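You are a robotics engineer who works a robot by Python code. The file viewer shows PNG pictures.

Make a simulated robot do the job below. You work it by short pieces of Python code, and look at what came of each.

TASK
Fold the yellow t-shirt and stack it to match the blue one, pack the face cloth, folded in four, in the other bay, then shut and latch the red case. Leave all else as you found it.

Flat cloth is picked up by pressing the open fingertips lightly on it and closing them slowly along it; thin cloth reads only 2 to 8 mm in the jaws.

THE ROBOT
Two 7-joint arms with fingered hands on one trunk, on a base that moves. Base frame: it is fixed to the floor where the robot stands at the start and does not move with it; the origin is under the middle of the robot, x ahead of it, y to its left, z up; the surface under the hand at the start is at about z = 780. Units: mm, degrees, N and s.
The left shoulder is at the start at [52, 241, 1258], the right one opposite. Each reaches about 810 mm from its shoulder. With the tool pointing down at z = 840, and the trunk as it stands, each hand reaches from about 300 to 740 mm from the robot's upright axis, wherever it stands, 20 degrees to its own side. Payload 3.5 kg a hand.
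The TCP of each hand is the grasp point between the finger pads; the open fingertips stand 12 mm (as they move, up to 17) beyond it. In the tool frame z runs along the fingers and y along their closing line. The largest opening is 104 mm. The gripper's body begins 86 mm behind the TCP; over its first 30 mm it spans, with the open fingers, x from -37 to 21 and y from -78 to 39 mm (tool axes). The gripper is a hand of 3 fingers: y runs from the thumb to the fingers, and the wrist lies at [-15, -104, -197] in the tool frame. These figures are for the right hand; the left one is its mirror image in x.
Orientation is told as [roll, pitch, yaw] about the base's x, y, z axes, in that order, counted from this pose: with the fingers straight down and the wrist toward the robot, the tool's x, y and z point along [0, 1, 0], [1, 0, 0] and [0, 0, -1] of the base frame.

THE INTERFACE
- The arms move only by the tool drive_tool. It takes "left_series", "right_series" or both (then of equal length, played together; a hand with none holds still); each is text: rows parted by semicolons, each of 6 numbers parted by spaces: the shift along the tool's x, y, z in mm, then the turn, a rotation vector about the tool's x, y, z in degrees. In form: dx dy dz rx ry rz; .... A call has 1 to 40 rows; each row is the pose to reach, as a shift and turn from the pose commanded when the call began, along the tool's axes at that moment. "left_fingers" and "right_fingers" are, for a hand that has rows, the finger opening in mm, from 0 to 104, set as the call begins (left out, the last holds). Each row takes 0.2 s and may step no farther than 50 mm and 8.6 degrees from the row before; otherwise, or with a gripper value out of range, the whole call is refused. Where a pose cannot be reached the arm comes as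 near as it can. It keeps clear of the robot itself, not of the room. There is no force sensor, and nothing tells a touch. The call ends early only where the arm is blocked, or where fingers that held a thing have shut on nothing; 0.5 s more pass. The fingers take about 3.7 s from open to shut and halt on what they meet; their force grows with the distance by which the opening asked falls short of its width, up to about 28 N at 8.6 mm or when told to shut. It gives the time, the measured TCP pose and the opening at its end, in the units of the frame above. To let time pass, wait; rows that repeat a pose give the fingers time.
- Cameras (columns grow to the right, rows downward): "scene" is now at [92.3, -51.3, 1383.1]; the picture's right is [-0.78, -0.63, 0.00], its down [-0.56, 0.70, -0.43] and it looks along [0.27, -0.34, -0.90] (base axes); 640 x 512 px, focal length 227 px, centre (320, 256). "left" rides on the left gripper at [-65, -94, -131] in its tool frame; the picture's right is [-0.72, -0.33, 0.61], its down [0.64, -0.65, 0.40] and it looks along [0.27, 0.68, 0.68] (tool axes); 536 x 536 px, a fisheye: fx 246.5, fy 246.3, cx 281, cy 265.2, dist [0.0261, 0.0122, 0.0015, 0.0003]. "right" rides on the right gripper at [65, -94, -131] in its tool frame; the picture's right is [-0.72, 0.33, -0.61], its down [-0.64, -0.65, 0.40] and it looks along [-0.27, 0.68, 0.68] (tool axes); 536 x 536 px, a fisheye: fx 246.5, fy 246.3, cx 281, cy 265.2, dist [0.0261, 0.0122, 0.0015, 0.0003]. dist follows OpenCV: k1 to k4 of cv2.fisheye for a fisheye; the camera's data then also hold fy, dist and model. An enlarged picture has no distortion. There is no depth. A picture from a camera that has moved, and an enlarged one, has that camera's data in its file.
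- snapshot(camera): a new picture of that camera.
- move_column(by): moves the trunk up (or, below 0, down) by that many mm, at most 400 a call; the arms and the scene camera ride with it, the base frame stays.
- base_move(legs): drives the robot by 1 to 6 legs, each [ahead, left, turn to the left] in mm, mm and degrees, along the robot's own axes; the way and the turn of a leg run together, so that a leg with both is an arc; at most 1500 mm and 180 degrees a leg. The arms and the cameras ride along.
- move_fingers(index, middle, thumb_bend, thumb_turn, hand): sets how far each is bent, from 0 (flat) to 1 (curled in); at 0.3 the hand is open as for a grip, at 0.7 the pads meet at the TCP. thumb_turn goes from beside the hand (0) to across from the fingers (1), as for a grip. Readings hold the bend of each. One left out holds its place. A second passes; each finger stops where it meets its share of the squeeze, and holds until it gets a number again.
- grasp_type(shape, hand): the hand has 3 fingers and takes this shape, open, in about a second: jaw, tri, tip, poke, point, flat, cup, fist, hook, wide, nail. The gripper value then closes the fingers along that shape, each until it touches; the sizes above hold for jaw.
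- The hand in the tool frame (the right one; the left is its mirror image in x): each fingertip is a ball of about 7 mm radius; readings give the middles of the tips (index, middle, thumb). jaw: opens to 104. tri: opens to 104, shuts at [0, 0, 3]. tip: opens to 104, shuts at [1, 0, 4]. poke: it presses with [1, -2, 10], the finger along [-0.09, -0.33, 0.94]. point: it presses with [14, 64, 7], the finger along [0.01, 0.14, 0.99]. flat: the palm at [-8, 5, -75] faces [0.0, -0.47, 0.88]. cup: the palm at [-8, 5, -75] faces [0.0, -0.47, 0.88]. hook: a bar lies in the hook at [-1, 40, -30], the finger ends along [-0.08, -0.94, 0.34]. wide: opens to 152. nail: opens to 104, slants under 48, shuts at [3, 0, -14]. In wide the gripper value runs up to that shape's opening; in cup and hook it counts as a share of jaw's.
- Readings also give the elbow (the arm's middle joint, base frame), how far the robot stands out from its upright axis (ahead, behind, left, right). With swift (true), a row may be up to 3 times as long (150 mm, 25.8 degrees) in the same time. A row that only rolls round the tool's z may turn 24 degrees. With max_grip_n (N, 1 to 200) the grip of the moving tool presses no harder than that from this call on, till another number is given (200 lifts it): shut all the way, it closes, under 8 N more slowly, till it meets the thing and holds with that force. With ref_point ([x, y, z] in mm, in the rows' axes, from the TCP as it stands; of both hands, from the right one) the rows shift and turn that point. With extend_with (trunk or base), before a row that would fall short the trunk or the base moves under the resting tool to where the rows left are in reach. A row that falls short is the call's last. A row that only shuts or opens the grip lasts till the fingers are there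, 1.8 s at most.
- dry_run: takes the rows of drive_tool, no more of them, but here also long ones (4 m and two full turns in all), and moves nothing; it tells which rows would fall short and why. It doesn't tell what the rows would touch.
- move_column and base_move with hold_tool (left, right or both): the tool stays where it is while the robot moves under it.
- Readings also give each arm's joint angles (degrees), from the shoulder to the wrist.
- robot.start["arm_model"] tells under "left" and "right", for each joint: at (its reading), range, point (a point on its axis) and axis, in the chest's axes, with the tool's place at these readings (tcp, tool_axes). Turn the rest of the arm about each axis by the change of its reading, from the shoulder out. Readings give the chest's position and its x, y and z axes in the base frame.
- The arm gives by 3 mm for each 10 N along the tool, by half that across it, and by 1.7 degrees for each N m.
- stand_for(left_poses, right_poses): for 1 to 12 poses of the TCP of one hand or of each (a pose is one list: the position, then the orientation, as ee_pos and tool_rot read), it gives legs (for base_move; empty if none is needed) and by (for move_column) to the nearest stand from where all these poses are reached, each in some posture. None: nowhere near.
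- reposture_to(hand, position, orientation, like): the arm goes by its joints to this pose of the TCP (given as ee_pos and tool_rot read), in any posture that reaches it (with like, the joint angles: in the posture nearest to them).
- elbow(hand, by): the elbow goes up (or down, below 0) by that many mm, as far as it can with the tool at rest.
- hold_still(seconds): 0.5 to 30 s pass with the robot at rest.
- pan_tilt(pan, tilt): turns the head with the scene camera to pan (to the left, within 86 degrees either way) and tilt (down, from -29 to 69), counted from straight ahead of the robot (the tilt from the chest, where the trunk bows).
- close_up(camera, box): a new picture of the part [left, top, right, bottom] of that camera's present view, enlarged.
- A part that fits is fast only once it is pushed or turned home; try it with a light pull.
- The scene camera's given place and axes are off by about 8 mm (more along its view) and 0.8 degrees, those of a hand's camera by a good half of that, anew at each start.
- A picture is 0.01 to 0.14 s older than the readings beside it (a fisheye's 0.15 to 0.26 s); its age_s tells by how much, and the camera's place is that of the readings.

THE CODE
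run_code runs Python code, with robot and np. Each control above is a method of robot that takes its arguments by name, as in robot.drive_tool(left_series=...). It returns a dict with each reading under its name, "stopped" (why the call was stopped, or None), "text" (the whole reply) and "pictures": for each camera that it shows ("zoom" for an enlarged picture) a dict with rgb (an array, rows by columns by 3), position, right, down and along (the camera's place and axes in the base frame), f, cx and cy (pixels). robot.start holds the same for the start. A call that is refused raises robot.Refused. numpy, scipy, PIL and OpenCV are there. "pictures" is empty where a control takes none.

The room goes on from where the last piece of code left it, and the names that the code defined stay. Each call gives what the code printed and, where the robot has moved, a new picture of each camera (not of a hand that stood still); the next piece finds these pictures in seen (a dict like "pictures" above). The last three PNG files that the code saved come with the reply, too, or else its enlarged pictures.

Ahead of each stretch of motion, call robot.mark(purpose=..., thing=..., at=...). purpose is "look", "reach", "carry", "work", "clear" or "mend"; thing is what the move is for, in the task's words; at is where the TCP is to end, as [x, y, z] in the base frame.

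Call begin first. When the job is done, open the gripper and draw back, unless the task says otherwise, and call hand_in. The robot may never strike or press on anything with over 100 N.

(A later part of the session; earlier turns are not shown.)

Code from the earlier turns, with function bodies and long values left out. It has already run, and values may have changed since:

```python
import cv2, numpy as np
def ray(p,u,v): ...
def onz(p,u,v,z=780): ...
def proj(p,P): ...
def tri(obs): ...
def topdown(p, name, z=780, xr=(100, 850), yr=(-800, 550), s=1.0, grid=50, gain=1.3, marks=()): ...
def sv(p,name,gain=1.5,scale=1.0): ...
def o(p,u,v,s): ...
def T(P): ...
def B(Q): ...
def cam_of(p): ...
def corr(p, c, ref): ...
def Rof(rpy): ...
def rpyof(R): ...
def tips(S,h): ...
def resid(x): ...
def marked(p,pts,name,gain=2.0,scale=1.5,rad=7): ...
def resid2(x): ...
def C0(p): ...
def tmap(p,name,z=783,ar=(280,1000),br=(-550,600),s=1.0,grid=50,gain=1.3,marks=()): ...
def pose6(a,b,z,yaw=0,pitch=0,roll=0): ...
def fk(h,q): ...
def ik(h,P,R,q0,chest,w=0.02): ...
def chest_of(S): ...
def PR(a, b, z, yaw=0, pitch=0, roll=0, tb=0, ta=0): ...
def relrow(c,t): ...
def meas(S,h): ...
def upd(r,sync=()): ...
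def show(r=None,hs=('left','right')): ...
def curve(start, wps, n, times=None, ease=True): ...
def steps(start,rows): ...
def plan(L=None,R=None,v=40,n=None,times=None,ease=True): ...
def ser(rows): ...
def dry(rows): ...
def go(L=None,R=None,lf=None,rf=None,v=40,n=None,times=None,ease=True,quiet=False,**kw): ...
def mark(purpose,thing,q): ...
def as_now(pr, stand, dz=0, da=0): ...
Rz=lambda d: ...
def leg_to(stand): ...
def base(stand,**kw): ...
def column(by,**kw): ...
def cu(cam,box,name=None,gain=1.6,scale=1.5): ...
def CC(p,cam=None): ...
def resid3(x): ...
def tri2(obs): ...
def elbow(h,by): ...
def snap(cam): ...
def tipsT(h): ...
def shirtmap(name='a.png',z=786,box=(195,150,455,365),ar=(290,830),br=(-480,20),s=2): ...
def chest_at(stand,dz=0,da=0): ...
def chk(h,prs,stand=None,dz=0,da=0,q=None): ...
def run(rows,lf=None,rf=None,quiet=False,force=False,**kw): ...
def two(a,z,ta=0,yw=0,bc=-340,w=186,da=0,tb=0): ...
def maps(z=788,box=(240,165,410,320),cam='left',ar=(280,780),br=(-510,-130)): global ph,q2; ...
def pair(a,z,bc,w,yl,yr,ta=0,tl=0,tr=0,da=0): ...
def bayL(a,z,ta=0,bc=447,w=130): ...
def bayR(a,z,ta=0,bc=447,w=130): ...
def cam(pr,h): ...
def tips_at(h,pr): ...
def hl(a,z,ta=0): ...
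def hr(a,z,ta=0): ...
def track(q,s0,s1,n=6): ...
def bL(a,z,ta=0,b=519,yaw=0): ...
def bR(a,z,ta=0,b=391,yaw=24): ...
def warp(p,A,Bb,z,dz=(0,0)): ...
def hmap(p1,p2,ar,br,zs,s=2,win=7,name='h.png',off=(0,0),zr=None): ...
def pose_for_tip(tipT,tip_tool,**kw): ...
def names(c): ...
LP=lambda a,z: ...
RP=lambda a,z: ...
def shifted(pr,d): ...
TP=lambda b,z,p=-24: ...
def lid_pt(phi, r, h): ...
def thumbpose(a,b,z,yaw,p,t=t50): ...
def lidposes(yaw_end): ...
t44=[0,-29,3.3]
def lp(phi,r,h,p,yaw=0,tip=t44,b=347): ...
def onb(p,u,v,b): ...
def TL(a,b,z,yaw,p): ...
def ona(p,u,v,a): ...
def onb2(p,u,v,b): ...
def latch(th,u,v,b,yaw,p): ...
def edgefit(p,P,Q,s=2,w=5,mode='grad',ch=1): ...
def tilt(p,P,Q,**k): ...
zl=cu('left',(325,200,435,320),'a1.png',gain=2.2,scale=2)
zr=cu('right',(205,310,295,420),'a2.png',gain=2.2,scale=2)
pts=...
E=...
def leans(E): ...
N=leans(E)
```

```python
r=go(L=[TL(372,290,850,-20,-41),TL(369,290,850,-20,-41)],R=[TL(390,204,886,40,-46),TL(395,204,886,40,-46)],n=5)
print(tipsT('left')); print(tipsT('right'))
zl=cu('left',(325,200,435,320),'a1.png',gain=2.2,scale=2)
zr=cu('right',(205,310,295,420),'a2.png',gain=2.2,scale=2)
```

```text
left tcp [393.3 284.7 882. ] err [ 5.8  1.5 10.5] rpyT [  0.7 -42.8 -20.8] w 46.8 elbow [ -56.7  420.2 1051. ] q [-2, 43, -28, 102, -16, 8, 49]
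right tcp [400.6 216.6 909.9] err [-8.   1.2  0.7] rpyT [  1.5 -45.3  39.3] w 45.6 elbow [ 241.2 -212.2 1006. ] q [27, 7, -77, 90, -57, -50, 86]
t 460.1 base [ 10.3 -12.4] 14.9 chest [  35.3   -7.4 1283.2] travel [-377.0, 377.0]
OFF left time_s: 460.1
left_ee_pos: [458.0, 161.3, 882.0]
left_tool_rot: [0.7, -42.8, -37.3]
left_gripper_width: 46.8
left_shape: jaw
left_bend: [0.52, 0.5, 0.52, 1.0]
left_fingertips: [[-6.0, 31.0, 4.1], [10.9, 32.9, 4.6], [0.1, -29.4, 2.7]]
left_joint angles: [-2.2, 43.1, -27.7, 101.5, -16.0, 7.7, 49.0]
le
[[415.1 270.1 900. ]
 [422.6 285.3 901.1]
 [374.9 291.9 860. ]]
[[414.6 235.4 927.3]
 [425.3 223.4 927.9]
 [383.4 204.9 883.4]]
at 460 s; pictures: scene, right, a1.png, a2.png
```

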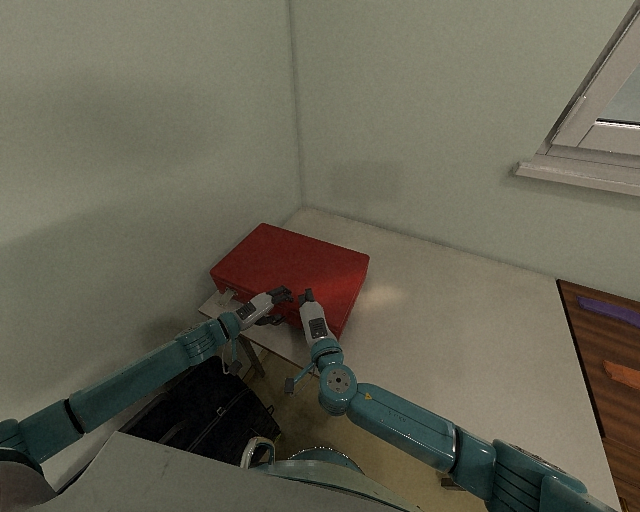

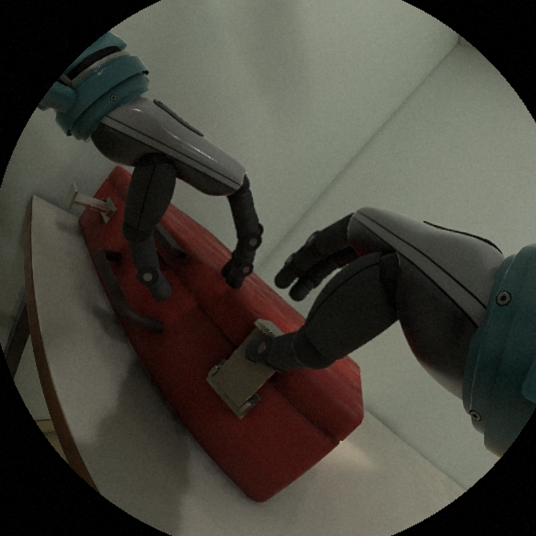

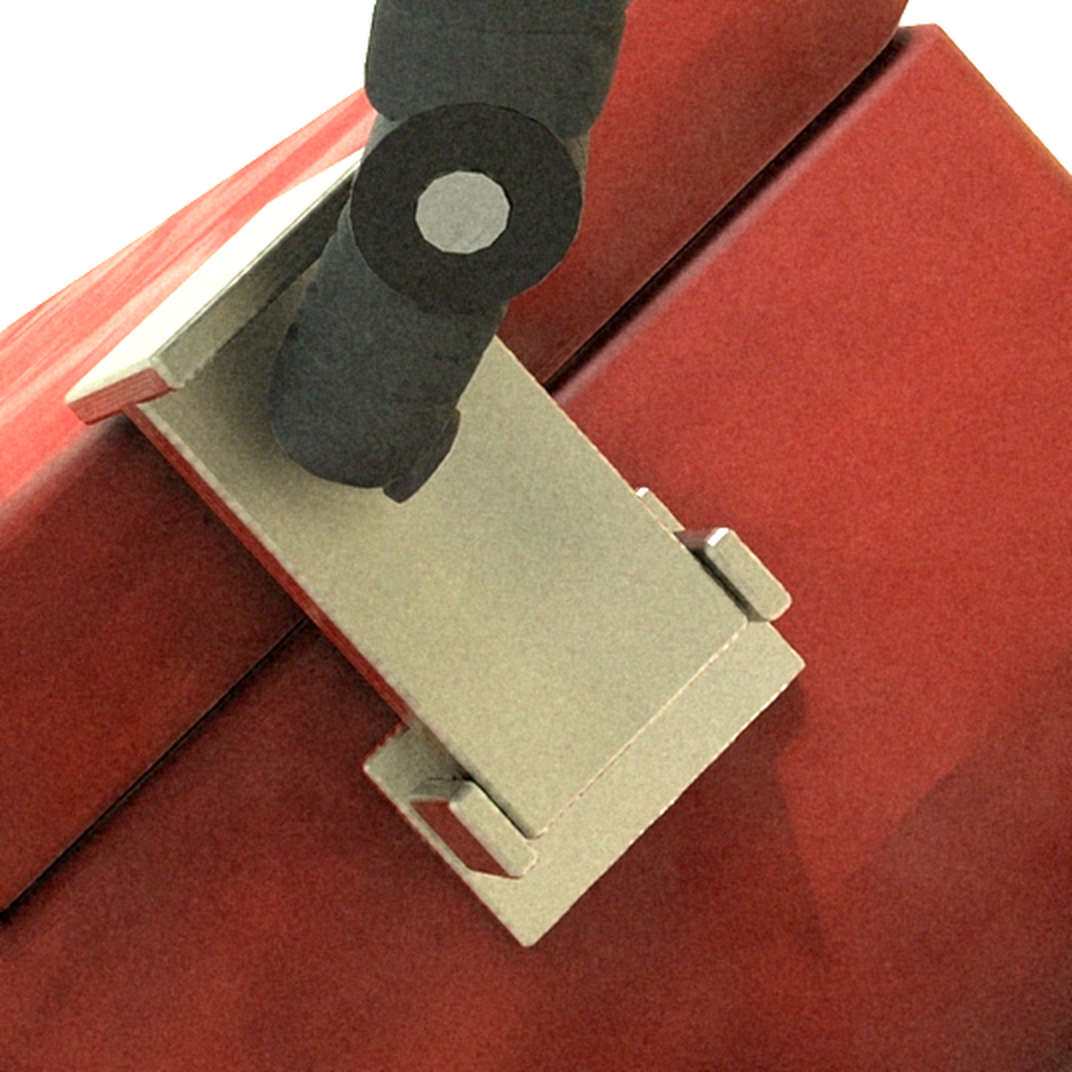

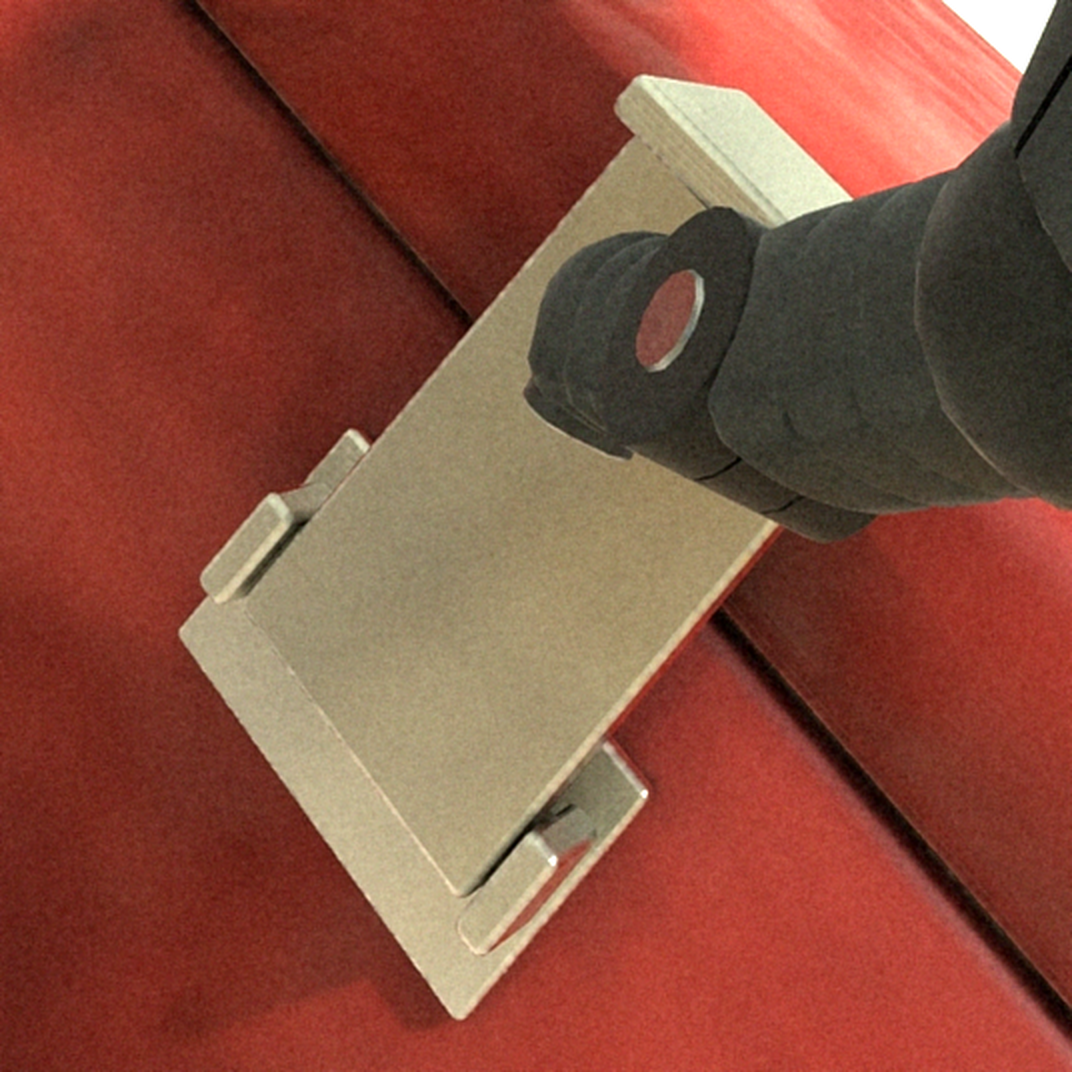

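```python
pts={'lever bl':((538,836),(245,608)),'lever br':((748,620),(463,895)),'plate bl':((528,946),(180,633)),'plate br':((804,663),(458,1019)),'plate tl':((365,766),(353,430)),'T top front':((152,360),(642,76)),'T top back':((67,401),(742,92))}
for k,(a,b) in pts.items(): print(k,tri2([o(zl,*a,2),o(zr,*b,2)]))
E={'L lever left':(zl,(128,414),(405,722)),'L plate left':(zl,(363,769),(524,946)),'L lever right':(zl,(498,338),(636,492)),
   'R lever left':(zr,(372,445),(635,138)),'R lever right':(zr,(610,735),(778,528)),'R plate right':(zr,(461,1019),(649,795))}
N=leans(E)
print(r['text'][-900:])
```

```text
lever bl (array([391.4, 217.2, 843.5]), array([0.1, 0.1]))
lever br (array([391.7, 188.6, 844.2]), array([0.2, 0.2]))
plate bl (array([398.3, 222.8, 833.4]), array([0.1, 0.1]))
plate br (array([398.3, 183.8, 834.3]), array([0.2, 0.2]))
plate tl (array([398.4, 222.8, 856.7]), array([0., 0.]))
T top front (array([382.3, 217.7, 900.6]), array([0.2, 0.2]))
T top back (array([406.1, 218.4, 900.5]), array([0.1, 0.1]))
L lever left lean toward robot 0.3 sd 0.17
L plate left lean toward robot 0.2 sd 0.11
L lever right lean toward robot 0.4 sd 0.12
R lever left lean toward robot 1.1 sd 0.11
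R lever right lean toward robot 3.9 sd 0.12
R plate right lean toward robot 3.3 sd 0.12
ps: [[-6.0, 31.0, 4.1], [10.9, 32.9, 4.6], [0.1, -29.4, 2.7]]
left_joint angles: [-2.2, 43.1, -27.7, 101.5, -16.0, 7.7, 49.0]
left_elbow: [65.0, 419.0, 1051.0]
right_ee_pos: [445.6, 93.9, 909.9]
right_tool_rot: [1.5, -45.3, 22.8]
right_gripper_width: 45.6
right_shape: jaw
right_bend: [0.54, 0.54, 0.52, 1.0]
right_fingertips: [[5.6, 28.4, 4.1], [-10.5, 29.3, 3.7], [1.7, -33.4, 4.0]]
right_joint angles: [27.4, 7.2, -77.4, 90.4, -56.8, -50.4, 86.2]
right_elbow: [171.0, -272.0, 1006.0]
left joints allow a turn about the tool's z of: [250.0, -70.0]
right joints allow a turn about the tool's z of: [30.0, -130.0]
trunk travel left (down, up): [-377.0, 377.0]
robot x, y, heading: [6.4, -14.8, -1.6]
stands out: [490.0, 240.0, 510.0, 310.0]
chest position: [31.7, -17.1, 1283.2]
chest axes: [[0.997, -0.0277, -0.0725], [0.0278, 0.9996, 0.0001], [0.0725, -0.0021, 0.9974]]
head pan, tilt: [12.0, 44.9]
at 460 s; pictures: none, as the robot has not moved
```

```python
zl=cu('left',(110,450,200,536),'a1.png',gain=2.2,scale=2)
zr=cu('right',(55,160,135,240),'a2.png',gain=2.2,scale=2)
zs=cu('scene',(195,260,275,340),'a3.png',gain=2.2,scale=2)
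```

```text
at 460 s; pictures: a1.png, a2.png, a3.png
```

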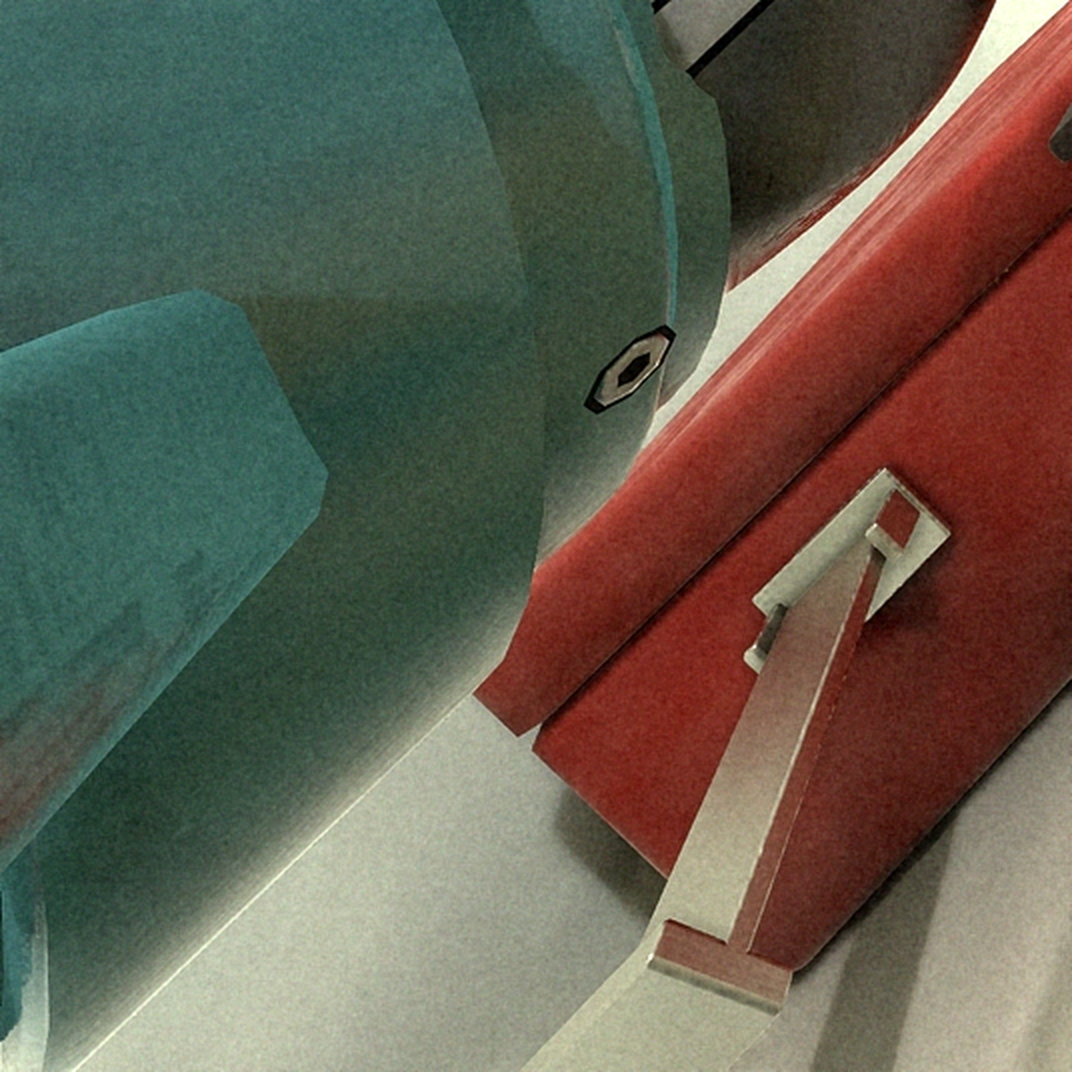

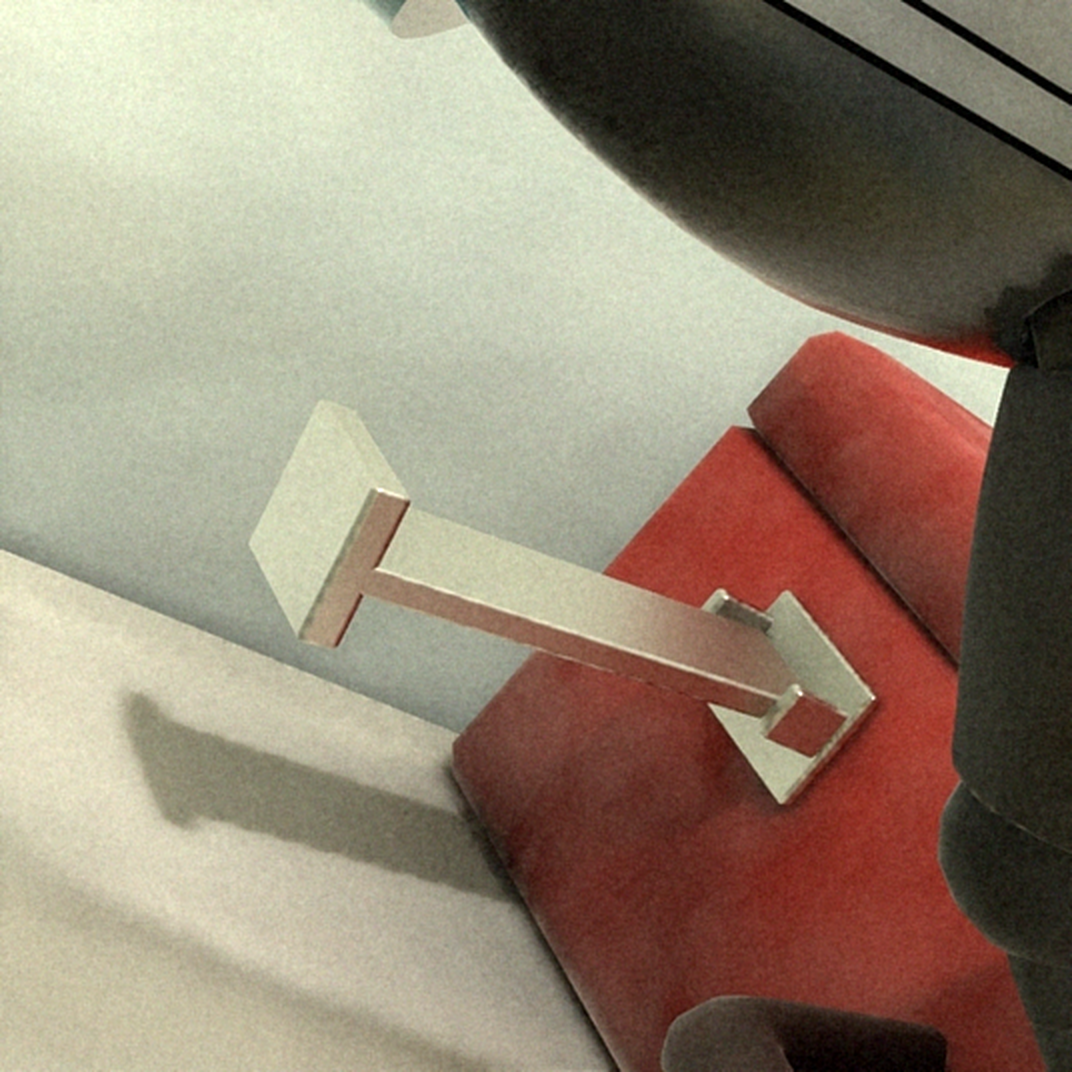

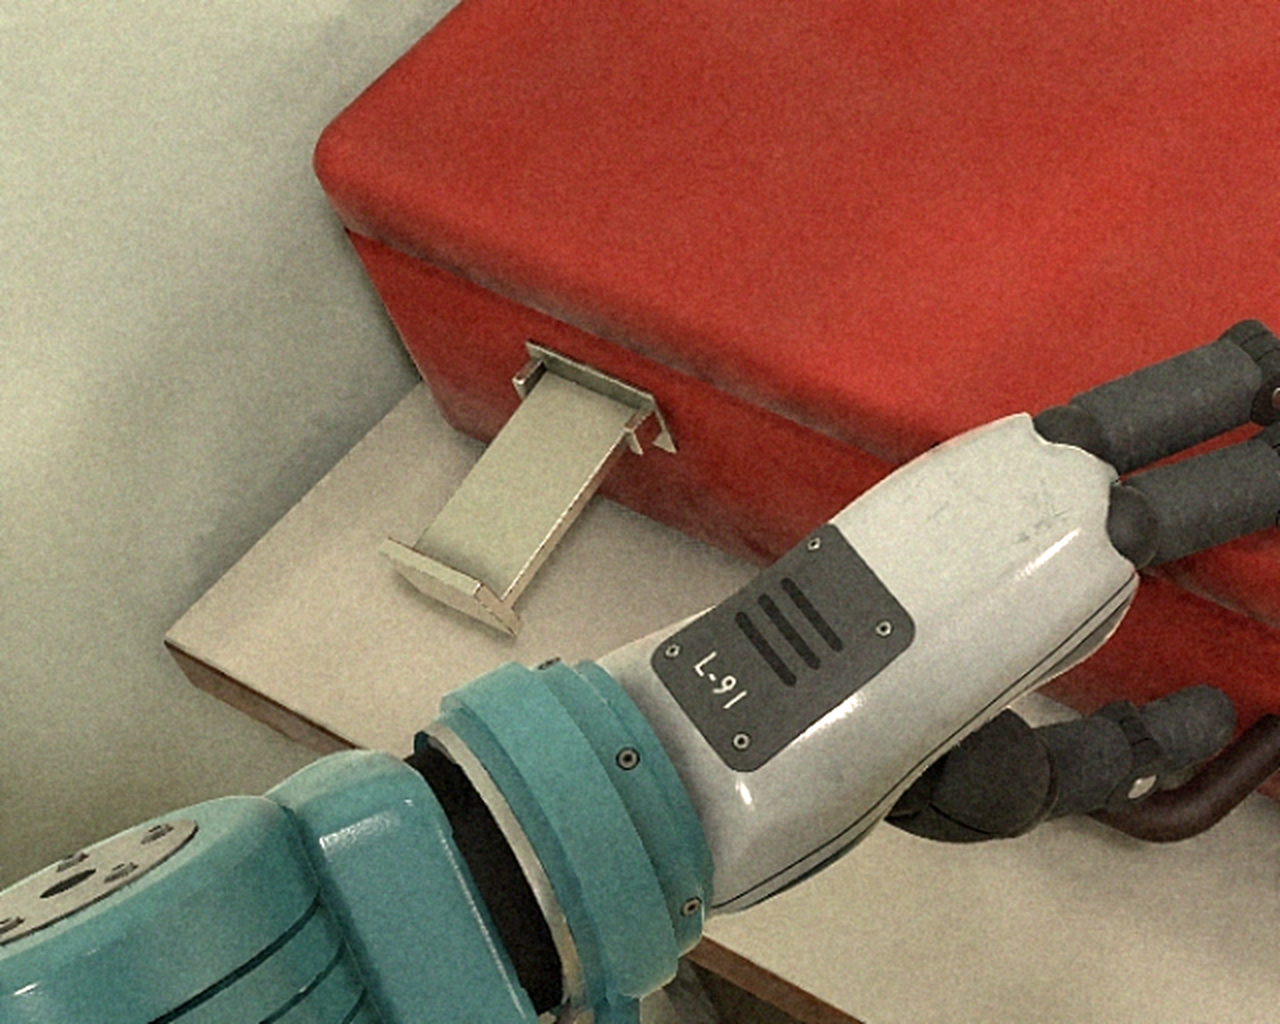

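```python
pts={'plate tr':((885,468),(876,697),(655,398)),'plate br':((950,535),(783,803),(677,451)),'plate tl':((753,601),(785,591),(527,342)),'T top outer right':((649,964),(372,490),(472,597)),'T bottom outer right':((780,1012),(300,638),(515,634))}
for k,(a,b,c) in pts.items(): print(k,tri2([o(zl,*a,2),o(zr,*b,2)]),tri2([o(zl,*a,2),o(zr,*b,2),o(zs,*c,2)]))
```

```text
plate tr (array([394.9, 466.6, 854.1]), array([0.2, 0.2])) (array([389.5, 459.4, 856.2]), array([0.9, 1.4, 0.8]))
plate br (array([395.4, 467.7, 829.9]), array([0., 0.])) (array([390.1, 460.5, 832.7]), array([0.9, 1.4, 0.8]))
plate tl (array([393.5, 506.8, 853.5]), array([0.4, 0.4])) (array([388.8, 499.5, 855.3]), array([0.7, 1.3, 0.9]))
T top outer right (array([335.6, 473.4, 846.1]), array([0.6, 0.6])) (array([330.4, 463.4, 849.2]), array([1.1, 1.9, 1.6]))
T bottom outer right (array([339.9, 473.5, 822.1]), array([0.2, 0.2])) (array([335. , 463.9, 826. ]), array([1. , 1.7, 1.3]))
at 460 s; pictures: none, as the robot has not moved
```

```python
f44R=np.array([-2.5,29,4.])
def FR(a,b,z,yaw,p): return pose_for_tip((a,b,z),f44R,yaw=yaw,pitch=p)
for yaw,p,b in[(35,-41,380),(40,-45,390),(45,-45,400),(50,-45,410),(40,-50,370)]:
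    pr=FR(416,b,895,yaw,p); print(yaw,p,b,'thumb',T(pr[0]+pr[1]@np.array(t44)))
    chk('right',[pr])
def LL(th,u,v,yaw,p,b=481): return shifted(latch(th,u,v,b,yaw,p),(3,0,0))
for yaw in(8,15):
    print(yaw)
    chk('left',[TL(345,300,872,-14,-43),TL(315,390,860,-2,-48),TL(313,481,828,yaw,-52),TL(327,481,812,yaw,-52),LL(3,45,-20,yaw,-52),LL(45,39,-14,yaw,-49),LL(90,39,-9,yaw,-46)])
```

```text
35 -41 380 thumb [378.3 356.7 857.5]
   right err 31.6 q [41, -20, -90, 51, -47, -51, 101] elbow [ 243.   -66.2 1064. ] wrist [246.8 197.5 970.1] cam [228.7 331.2 916.2]
40 -45 390 thumb [382.6 365.2 854.5]
   right err 31.4 q [41, -20, -90, 48, -55, -46, 107] elbow [ 242.1  -66.4 1063.3] wrist [256.  192.3 957.3] cam [232.9 324.4 903.5]
45 -45 400 thumb [384.9 372.4 854.5]
   right err 29.6 q [42, -20, -90, 46, -57, -40, 109] elbow [ 246.9  -65.1 1067.2] wrist [268.6 191.4 957.3] cam [239.3 318.7 903.5]
50 -45 410 thumb [387.4 379.8 854.5]
   right err 29.3 q [44, -20, -90, 44, -60, -35, 112] elbow [ 252.1  -63.8 1071.5] wrist [282.2 190.3 958. ] cam [247.  313.6 903.5]
40 -50 370 thumb [385.4 347.6 851. ]
   right err 21.1 q [38, -20, -90, 45, -66, -48, 115] elbow [ 231.5  -69.3 1055.4] wrist [248.8 182.9 935.1] cam [232.8 304.4 887.6]
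8
   left err 0.0 q [-14, 40, -18, 110, -17, 3, 47] elbow [-102.   400.8 1050. ] wrist [162.4 361.1 967.3] cam [194.3 270.6 925.9]
   left err 0.0 q [-24, 31, 1, 103, -15, 16, 42] elbow [-138.7  358.3 1040.7] wrist [116.2 412.  938.2] cam [169.5 330.  901.6]
   left err 0.0 q [-16, 26, 8, 84, -12, 28, 38] elbow [-108.4  345.4 1020.4] wrist [108.4 467.5 892.1] cam [177.6 396.3 859.5]
   left err 0.0 q [-12, 25, 7, 78, -13, 30, 37] elbow [ -88.3  344.  1012.9] wrist [122.4 467.5 876.1] cam [191.6 396.3 843.5]
   left err 0.0 q [-12, 26, 6, 82, -13, 26, 39] elbow [ -89.1  349.5 1015.6] wrist [133.4 467.5 893.5] cam [202.6 396.3 860.8]
   left err 0.0 q [-14, 32, 5, 92, -11, 14, 43] elbow [-101.   372.5 1031.3] wrist [145.5 468.  939.4] cam [213.  396.6 903.7]
   left err 0.0 q [-10, 37, -1, 95, -9, 4, 46] elbow [ -83.6  399.4 1042.3] wrist [178.2 468.6 971.1] cam [243.7 396.9 932.5]
15
   left err 0.0 q [-14, 40, -18, 110, -17, 3, 47] elbow [-102.   400.8 1050. ] wrist [162.4 361.1 967.3] cam [194.3 270.6 925.9]
   left err 0.0 q [-24, 31, 1, 103, -15, 16, 42] elbow [-138.7  358.3 1040.7] wrist [116.2 412.  938.2] cam [169.5 330.  901.6]
   left err 0.0 q [-17, 19, 12, 87, -13, 22, 35] elbow [-107.5  312.6 1008. ] wrist [111.6 442.7 892.1] cam [188.9 380.5 859.5]
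   left err 0.0 q [-13, 18, 11, 82, -14, 24, 33] elbow [ -87.8  311.8 1001.3] wrist [125.6 442.7 876.1] cam [202.9 380.5 843.5]
   left err 0.0 q [-13, 19, 10, 85, -14, 20, 34] elbow [ -88.2  316.7 1002.9] wrist [136.6 442.7 893.5] cam [214.  380.5 860.8]
   left err 0.0 q [-15, 25, 8, 96, -12, 8, 38] elbow [-100.   339.4 1014.8] wrist [148.6 443.6 939.4] cam [224.3 380.9 903.7]
   left err 0.0 q [-10, 30, 3, 99, -10, -2, 40] elbow [ -82.7  366.1 1021.7] wrist [181.2 444.7 971.1] cam [254.9 381.5 932.5]
at 460 s; pictures: none, as the robot has not moved
```

```python
zs=cu('scene',(200,380,440,512),'a3.png',gain=2.5,scale=1.8)
for hd in(15,22,27):
    print('heading',hd)
    for yaw,p,b in[(40,-42,385),(45,-42,400)]:
        pr=FR(416,b,895,yaw,p); chk('right',[pr],stand=(10,-12,hd))
    chk('left',[TL(327,481,812,10,-52),LL(90,39,-9,10,-46)],stand=(10,-12,hd))
print('closed hand')
for yaw,p,a,b in[(55,-38,420,370),(60,-40,420,380),(65,-40,420,385),(65,-45,420,395)]:
    pr=pose_for_tip((a,b,893),(0,-8,3),yaw=yaw,pitch=p); print(yaw,p,a,b); chk('right',[pr])
```

```text
heading 15
   right err 24.7 q [42, -20, -90, 49, -50, -46, 103] elbow [ 244.7  -64.9 1065.6] wrist [255.7 196.1 964.9] cam [233.4 319.9 913. ]
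   right err 26.8 q [44, -20, -90, 47, -51, -40, 105] elbow [ 250.6  -63.3 1070.4] wrist [269.8 195.7 966.1] cam [239.8 319.2 913. ]
   left err 0.0 q [-13, 25, 6, 79, -8, 28, 33] elbow [ -90.7  341.5 1012.2] wrist [123.  460.4 876.1] cam [194.7 391.7 843.5]
   left err 0.0 q [-10, 36, 0, 96, -4, 2, 38] elbow [ -84.2  391.8 1036.9] wrist [178.7 461.7 971.1] cam [246.7 392.4 932.5]
heading 22
   right err 2.7 q [43, -20, -90, 45, -49, -54, 106] elbow [ 252.6  -34.6 1068.2] wrist [246.4 222.  956.6] cam [233.4 319.9 913. ]
   right err 3.3 q [44, -20, -90, 43, -50, -47, 108] elbow [ 257.7  -32.6 1072.8] wrist [261.1 222.2 956.9] cam [239.8 319.2 913. ]
   left err 0.0 q [-4, 25, -3, 75, -10, 27, 34] elbow [ -93.9  341.8 1007.3] wrist [123.  460.4 876.1] cam [194.7 391.7 843.5]
   left err 0.0 q [2, 36, -12, 92, -5, 1, 40] elbow [ -85.5  393.7 1033.7] wrist [178.7 461.7 971.1] cam [246.7 392.4 932.5]
heading 27
   right err 0.0 q [35, -16, -74, 51, -60, -52, 98] elbow [ 247.6  -40.2 1044.4] wrist [245.  225.1 955.3] cam [233.4 319.9 913. ]
   right err 0.0 q [37, -16, -75, 49, -60, -46, 100] elbow [ 255.9  -37.8 1049.3] wrist [259.6 225.8 955.3] cam [239.8 319.2 913. ]
   left err 0.0 q [3, 25, -10, 72, -12, 26, 35] elbow [ -94.3  340.5 1005.5] wrist [123.  460.4 876.1] cam [194.7 391.7 843.5]
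   left err 0.0 q [10, 35, -21, 88, -6, 2, 41] elbow [ -85.4  393.2 1033.7] wrist [178.7 461.7 971.1] cam [246.7 392.4 932.5]
closed hand
55 -38 420 370
   right err 0.0 q [46, -20, -80, 44, -45, -26, 92] elbow [ 263.2  -61.2 1081.2] wrist [318.1 198.2 991.5] cam [280.6 284.2 945.6]
60 -40 420 380
   right err 3.0 q [51, -20, -90, 41, -52, -22, 110] elbow [ 276.3  -57.3 1095.2] wrist [331.9 194.2 985.7] cam [287.7 280.9 940.4]
65 -40 420 385
   right err 4.8 q [53, -20, -90, 38, -62, -16, 119] elbow [ 280.5  -56.2 1100. ] wrist [347.4 190.8 986.6] cam [296.8 274.7 940.4]
65 -45 420 395
   right err 14.4 q [51, -20, -90, 37, -80, -19, 135] elbow [ 275.8  -57.5 1094.7] wrist [343.1 186.4 974.8] cam [295.3 281.5 926.9]
at 460 s; pictures: a3.png
```

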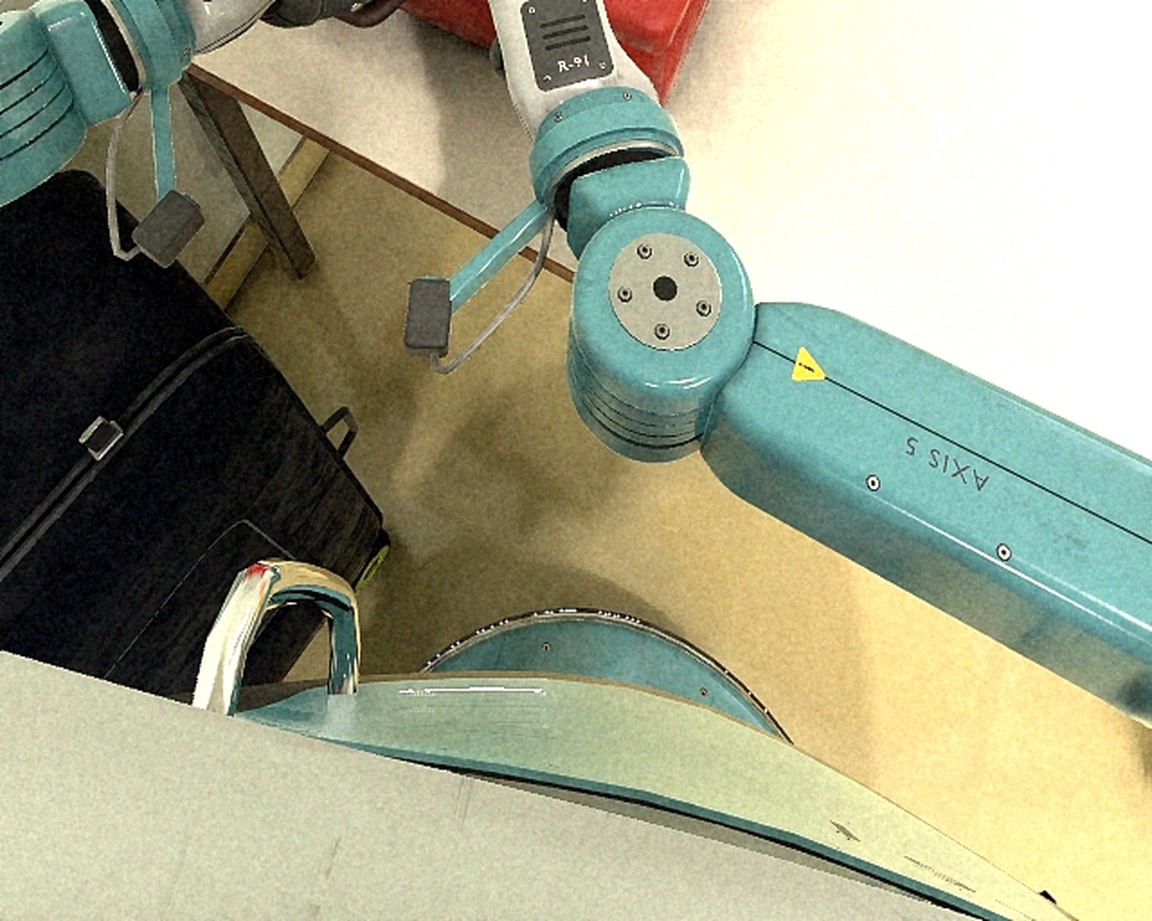

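```python
mark('clear','red case right latch',(378,217,909))
r=go(L=[TL(374,290,853,-20,-41),TL(374,290,861,-20,-41),TL(370,292,873,-20,-41)],R=[TL(383,204,885,40,-46),TL(374,204,885,40,-46),TL(364,205,885,40,-46)],n=5)
print(tipsT('left')); print(tipsT('right'))
zl=cu('left',(325,205,445,335),'a1.png',gain=2.2,scale=2)
```

```text
left tcp [389.9 286.2 893.7] err [ 1.3  1.  -0.8] rpyT [  0.2 -41.1 -20.4] w 40.0 elbow [ -58.1  435.4 1064. ] q [-2, 47, -29, 106, -15, 4, 51]
right tcp [377.9 216.8 908.3] err [0.3 0.3 0.1] rpyT [  0.3 -46.   39.9] w 41.9 elbow [ 226.4 -211.4  999. ] q [24, 6, -79, 92, -60, -53, 86]
t 461.6 base [ 10.3 -12.4] 14.9 chest [  37.    -6.9 1283. ] travel [-377.0, 377.0]
[[410.5 272.4 909.7]
 [409.8 290.2 906. ]
 [370.8 293.4 872.3]]
[[391.7 235.6 925.9]
 [402.3 223.5 926.8]
 [367.8 203.7 888.3]]
at 462 s; pictures: scene, right, left, a1.png
```

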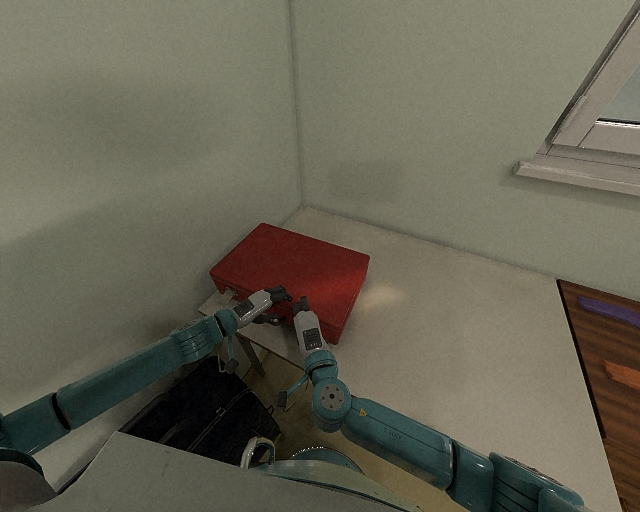

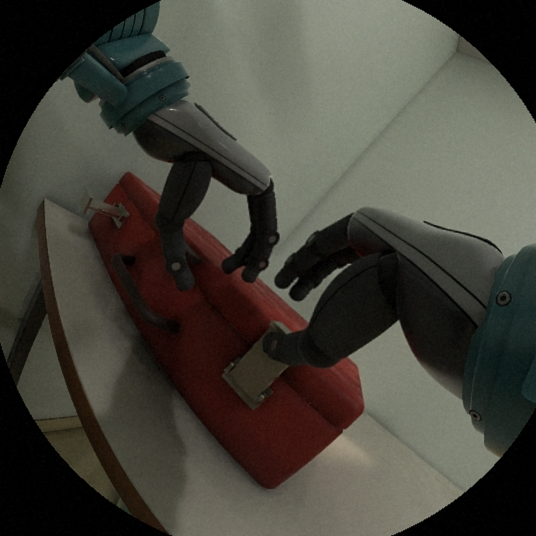

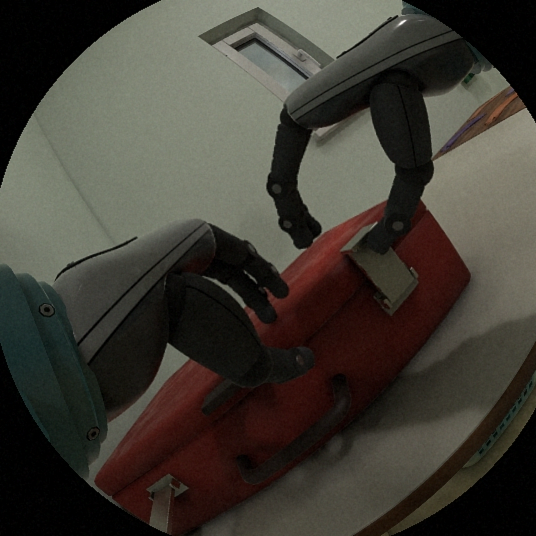

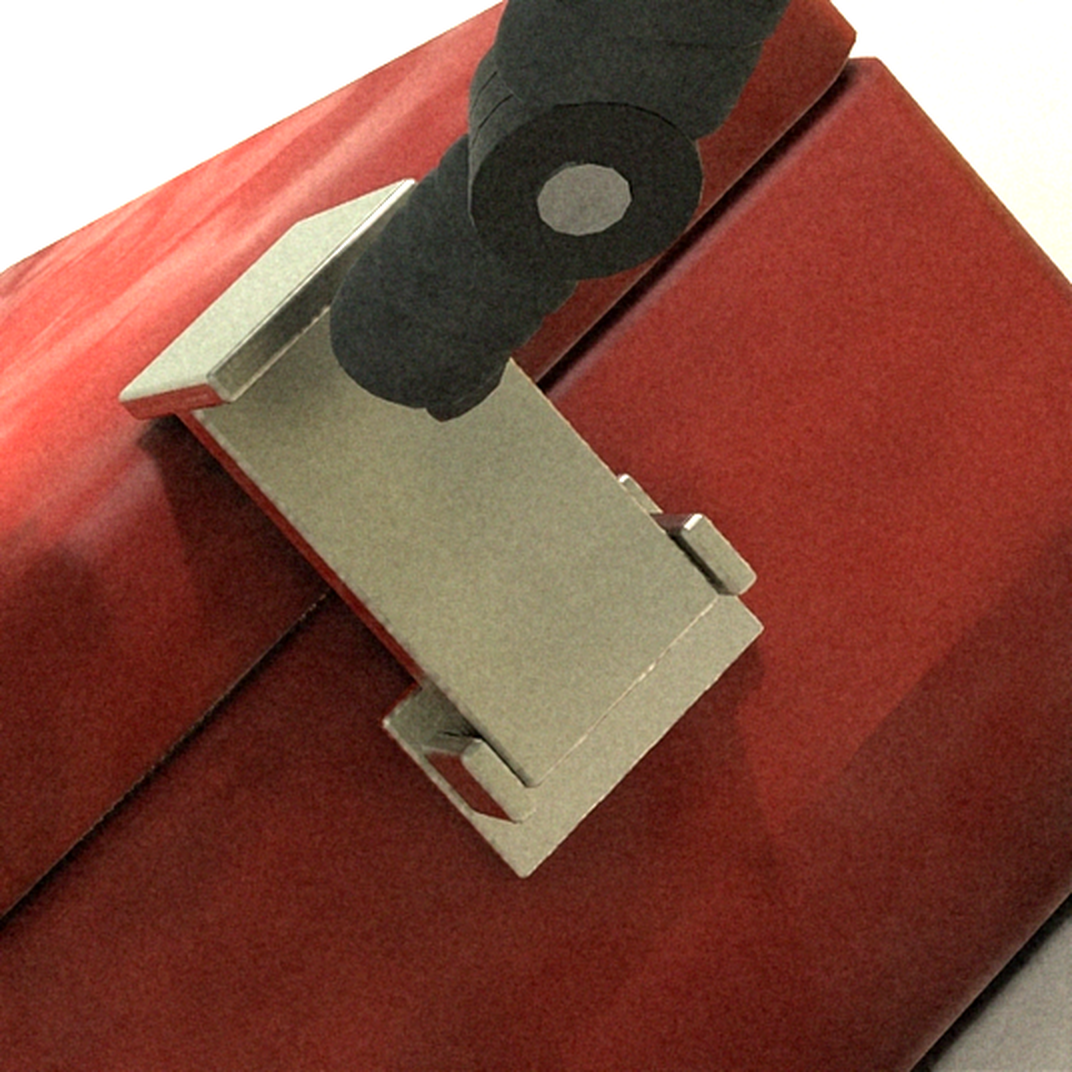

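```python
N=leans({'L lever left':(zl,(178,418),(415,682)),'L plate left':(zl,(383,725),(521,877)),'L lever right':(zl,(512,360),(617,476))})
mark('reach','red case left latch',(330,487,852))
r=base((10.3,-12.4,28))
print(tipsT('left')); print(tipsT('right'))
```

```text
L lever left lean toward robot -0.1 sd 0.15
L plate left lean toward robot -0.4 sd 0.10
L lever right lean toward robot 0.1 sd 0.11
left tcp [309.9 365.9 893.7] err [0. 0. 0.] rpyT [  0.2 -41.1  -7. ] w 44.3 elbow [-160.   406.3 1064. ] q [-2, 47, -29, 106, -15, 4, 51]
right tcp [314.6 295.4 907.9] err [0. 0. 0.] rpyT [  0.3 -46.   53.4] w 44.1 elbow [ 266.2 -155.8  999. ] q [24, 6, -79, 92, -60, -53, 86]
t 462.9 base [  9.3 -12.3] 28.2 chest [  34.7   -1.2 1283.1] travel [-377.0, 377.0]
[[333.2 357.2 909.7]
 [334.6 373.6 909.3]
 [289.7 368.5 872.3]]
[[323.5 316.9 925.5]
 [336.7 307.7 926.4]
 [304.1 280.8 884.5]]
at 463 s; pictures: scene, right, left
```

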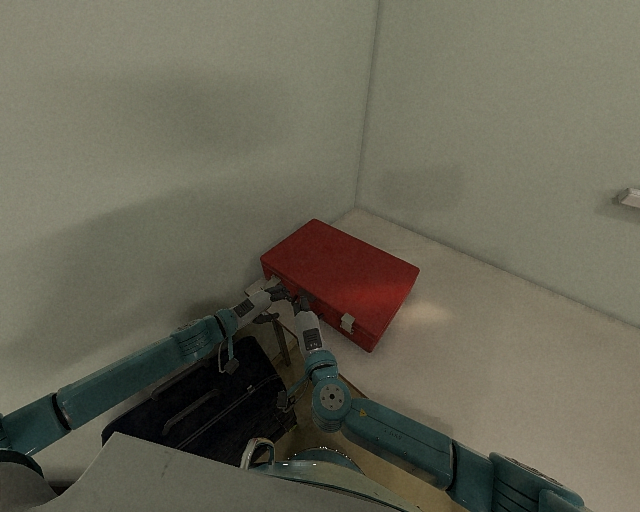

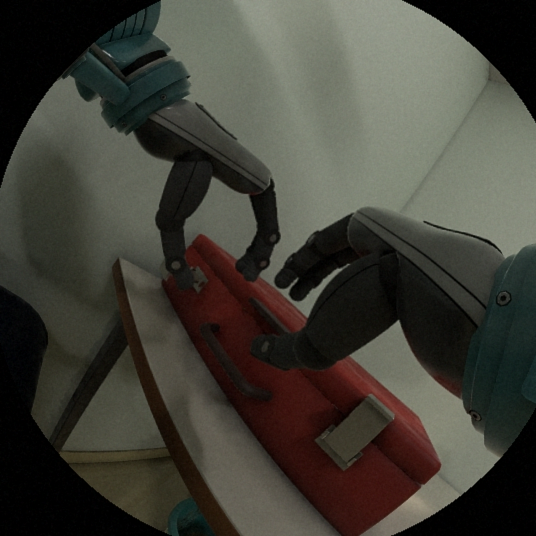

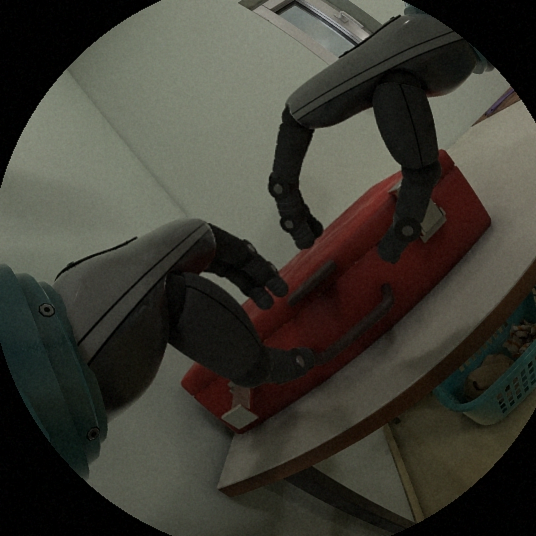

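```python
zl=cu('left',(200,365,280,445),'a1.png',gain=2.2,scale=2)
zl2=cu('left',(270,240,410,380),'a2.png',gain=2.5,scale=2)
zr2=cu('right',(180,260,320,410),'a3.png',gain=2.5,scale=2)
```

```text
at 463 s; pictures: a1.png, a2.png, a3.png
```

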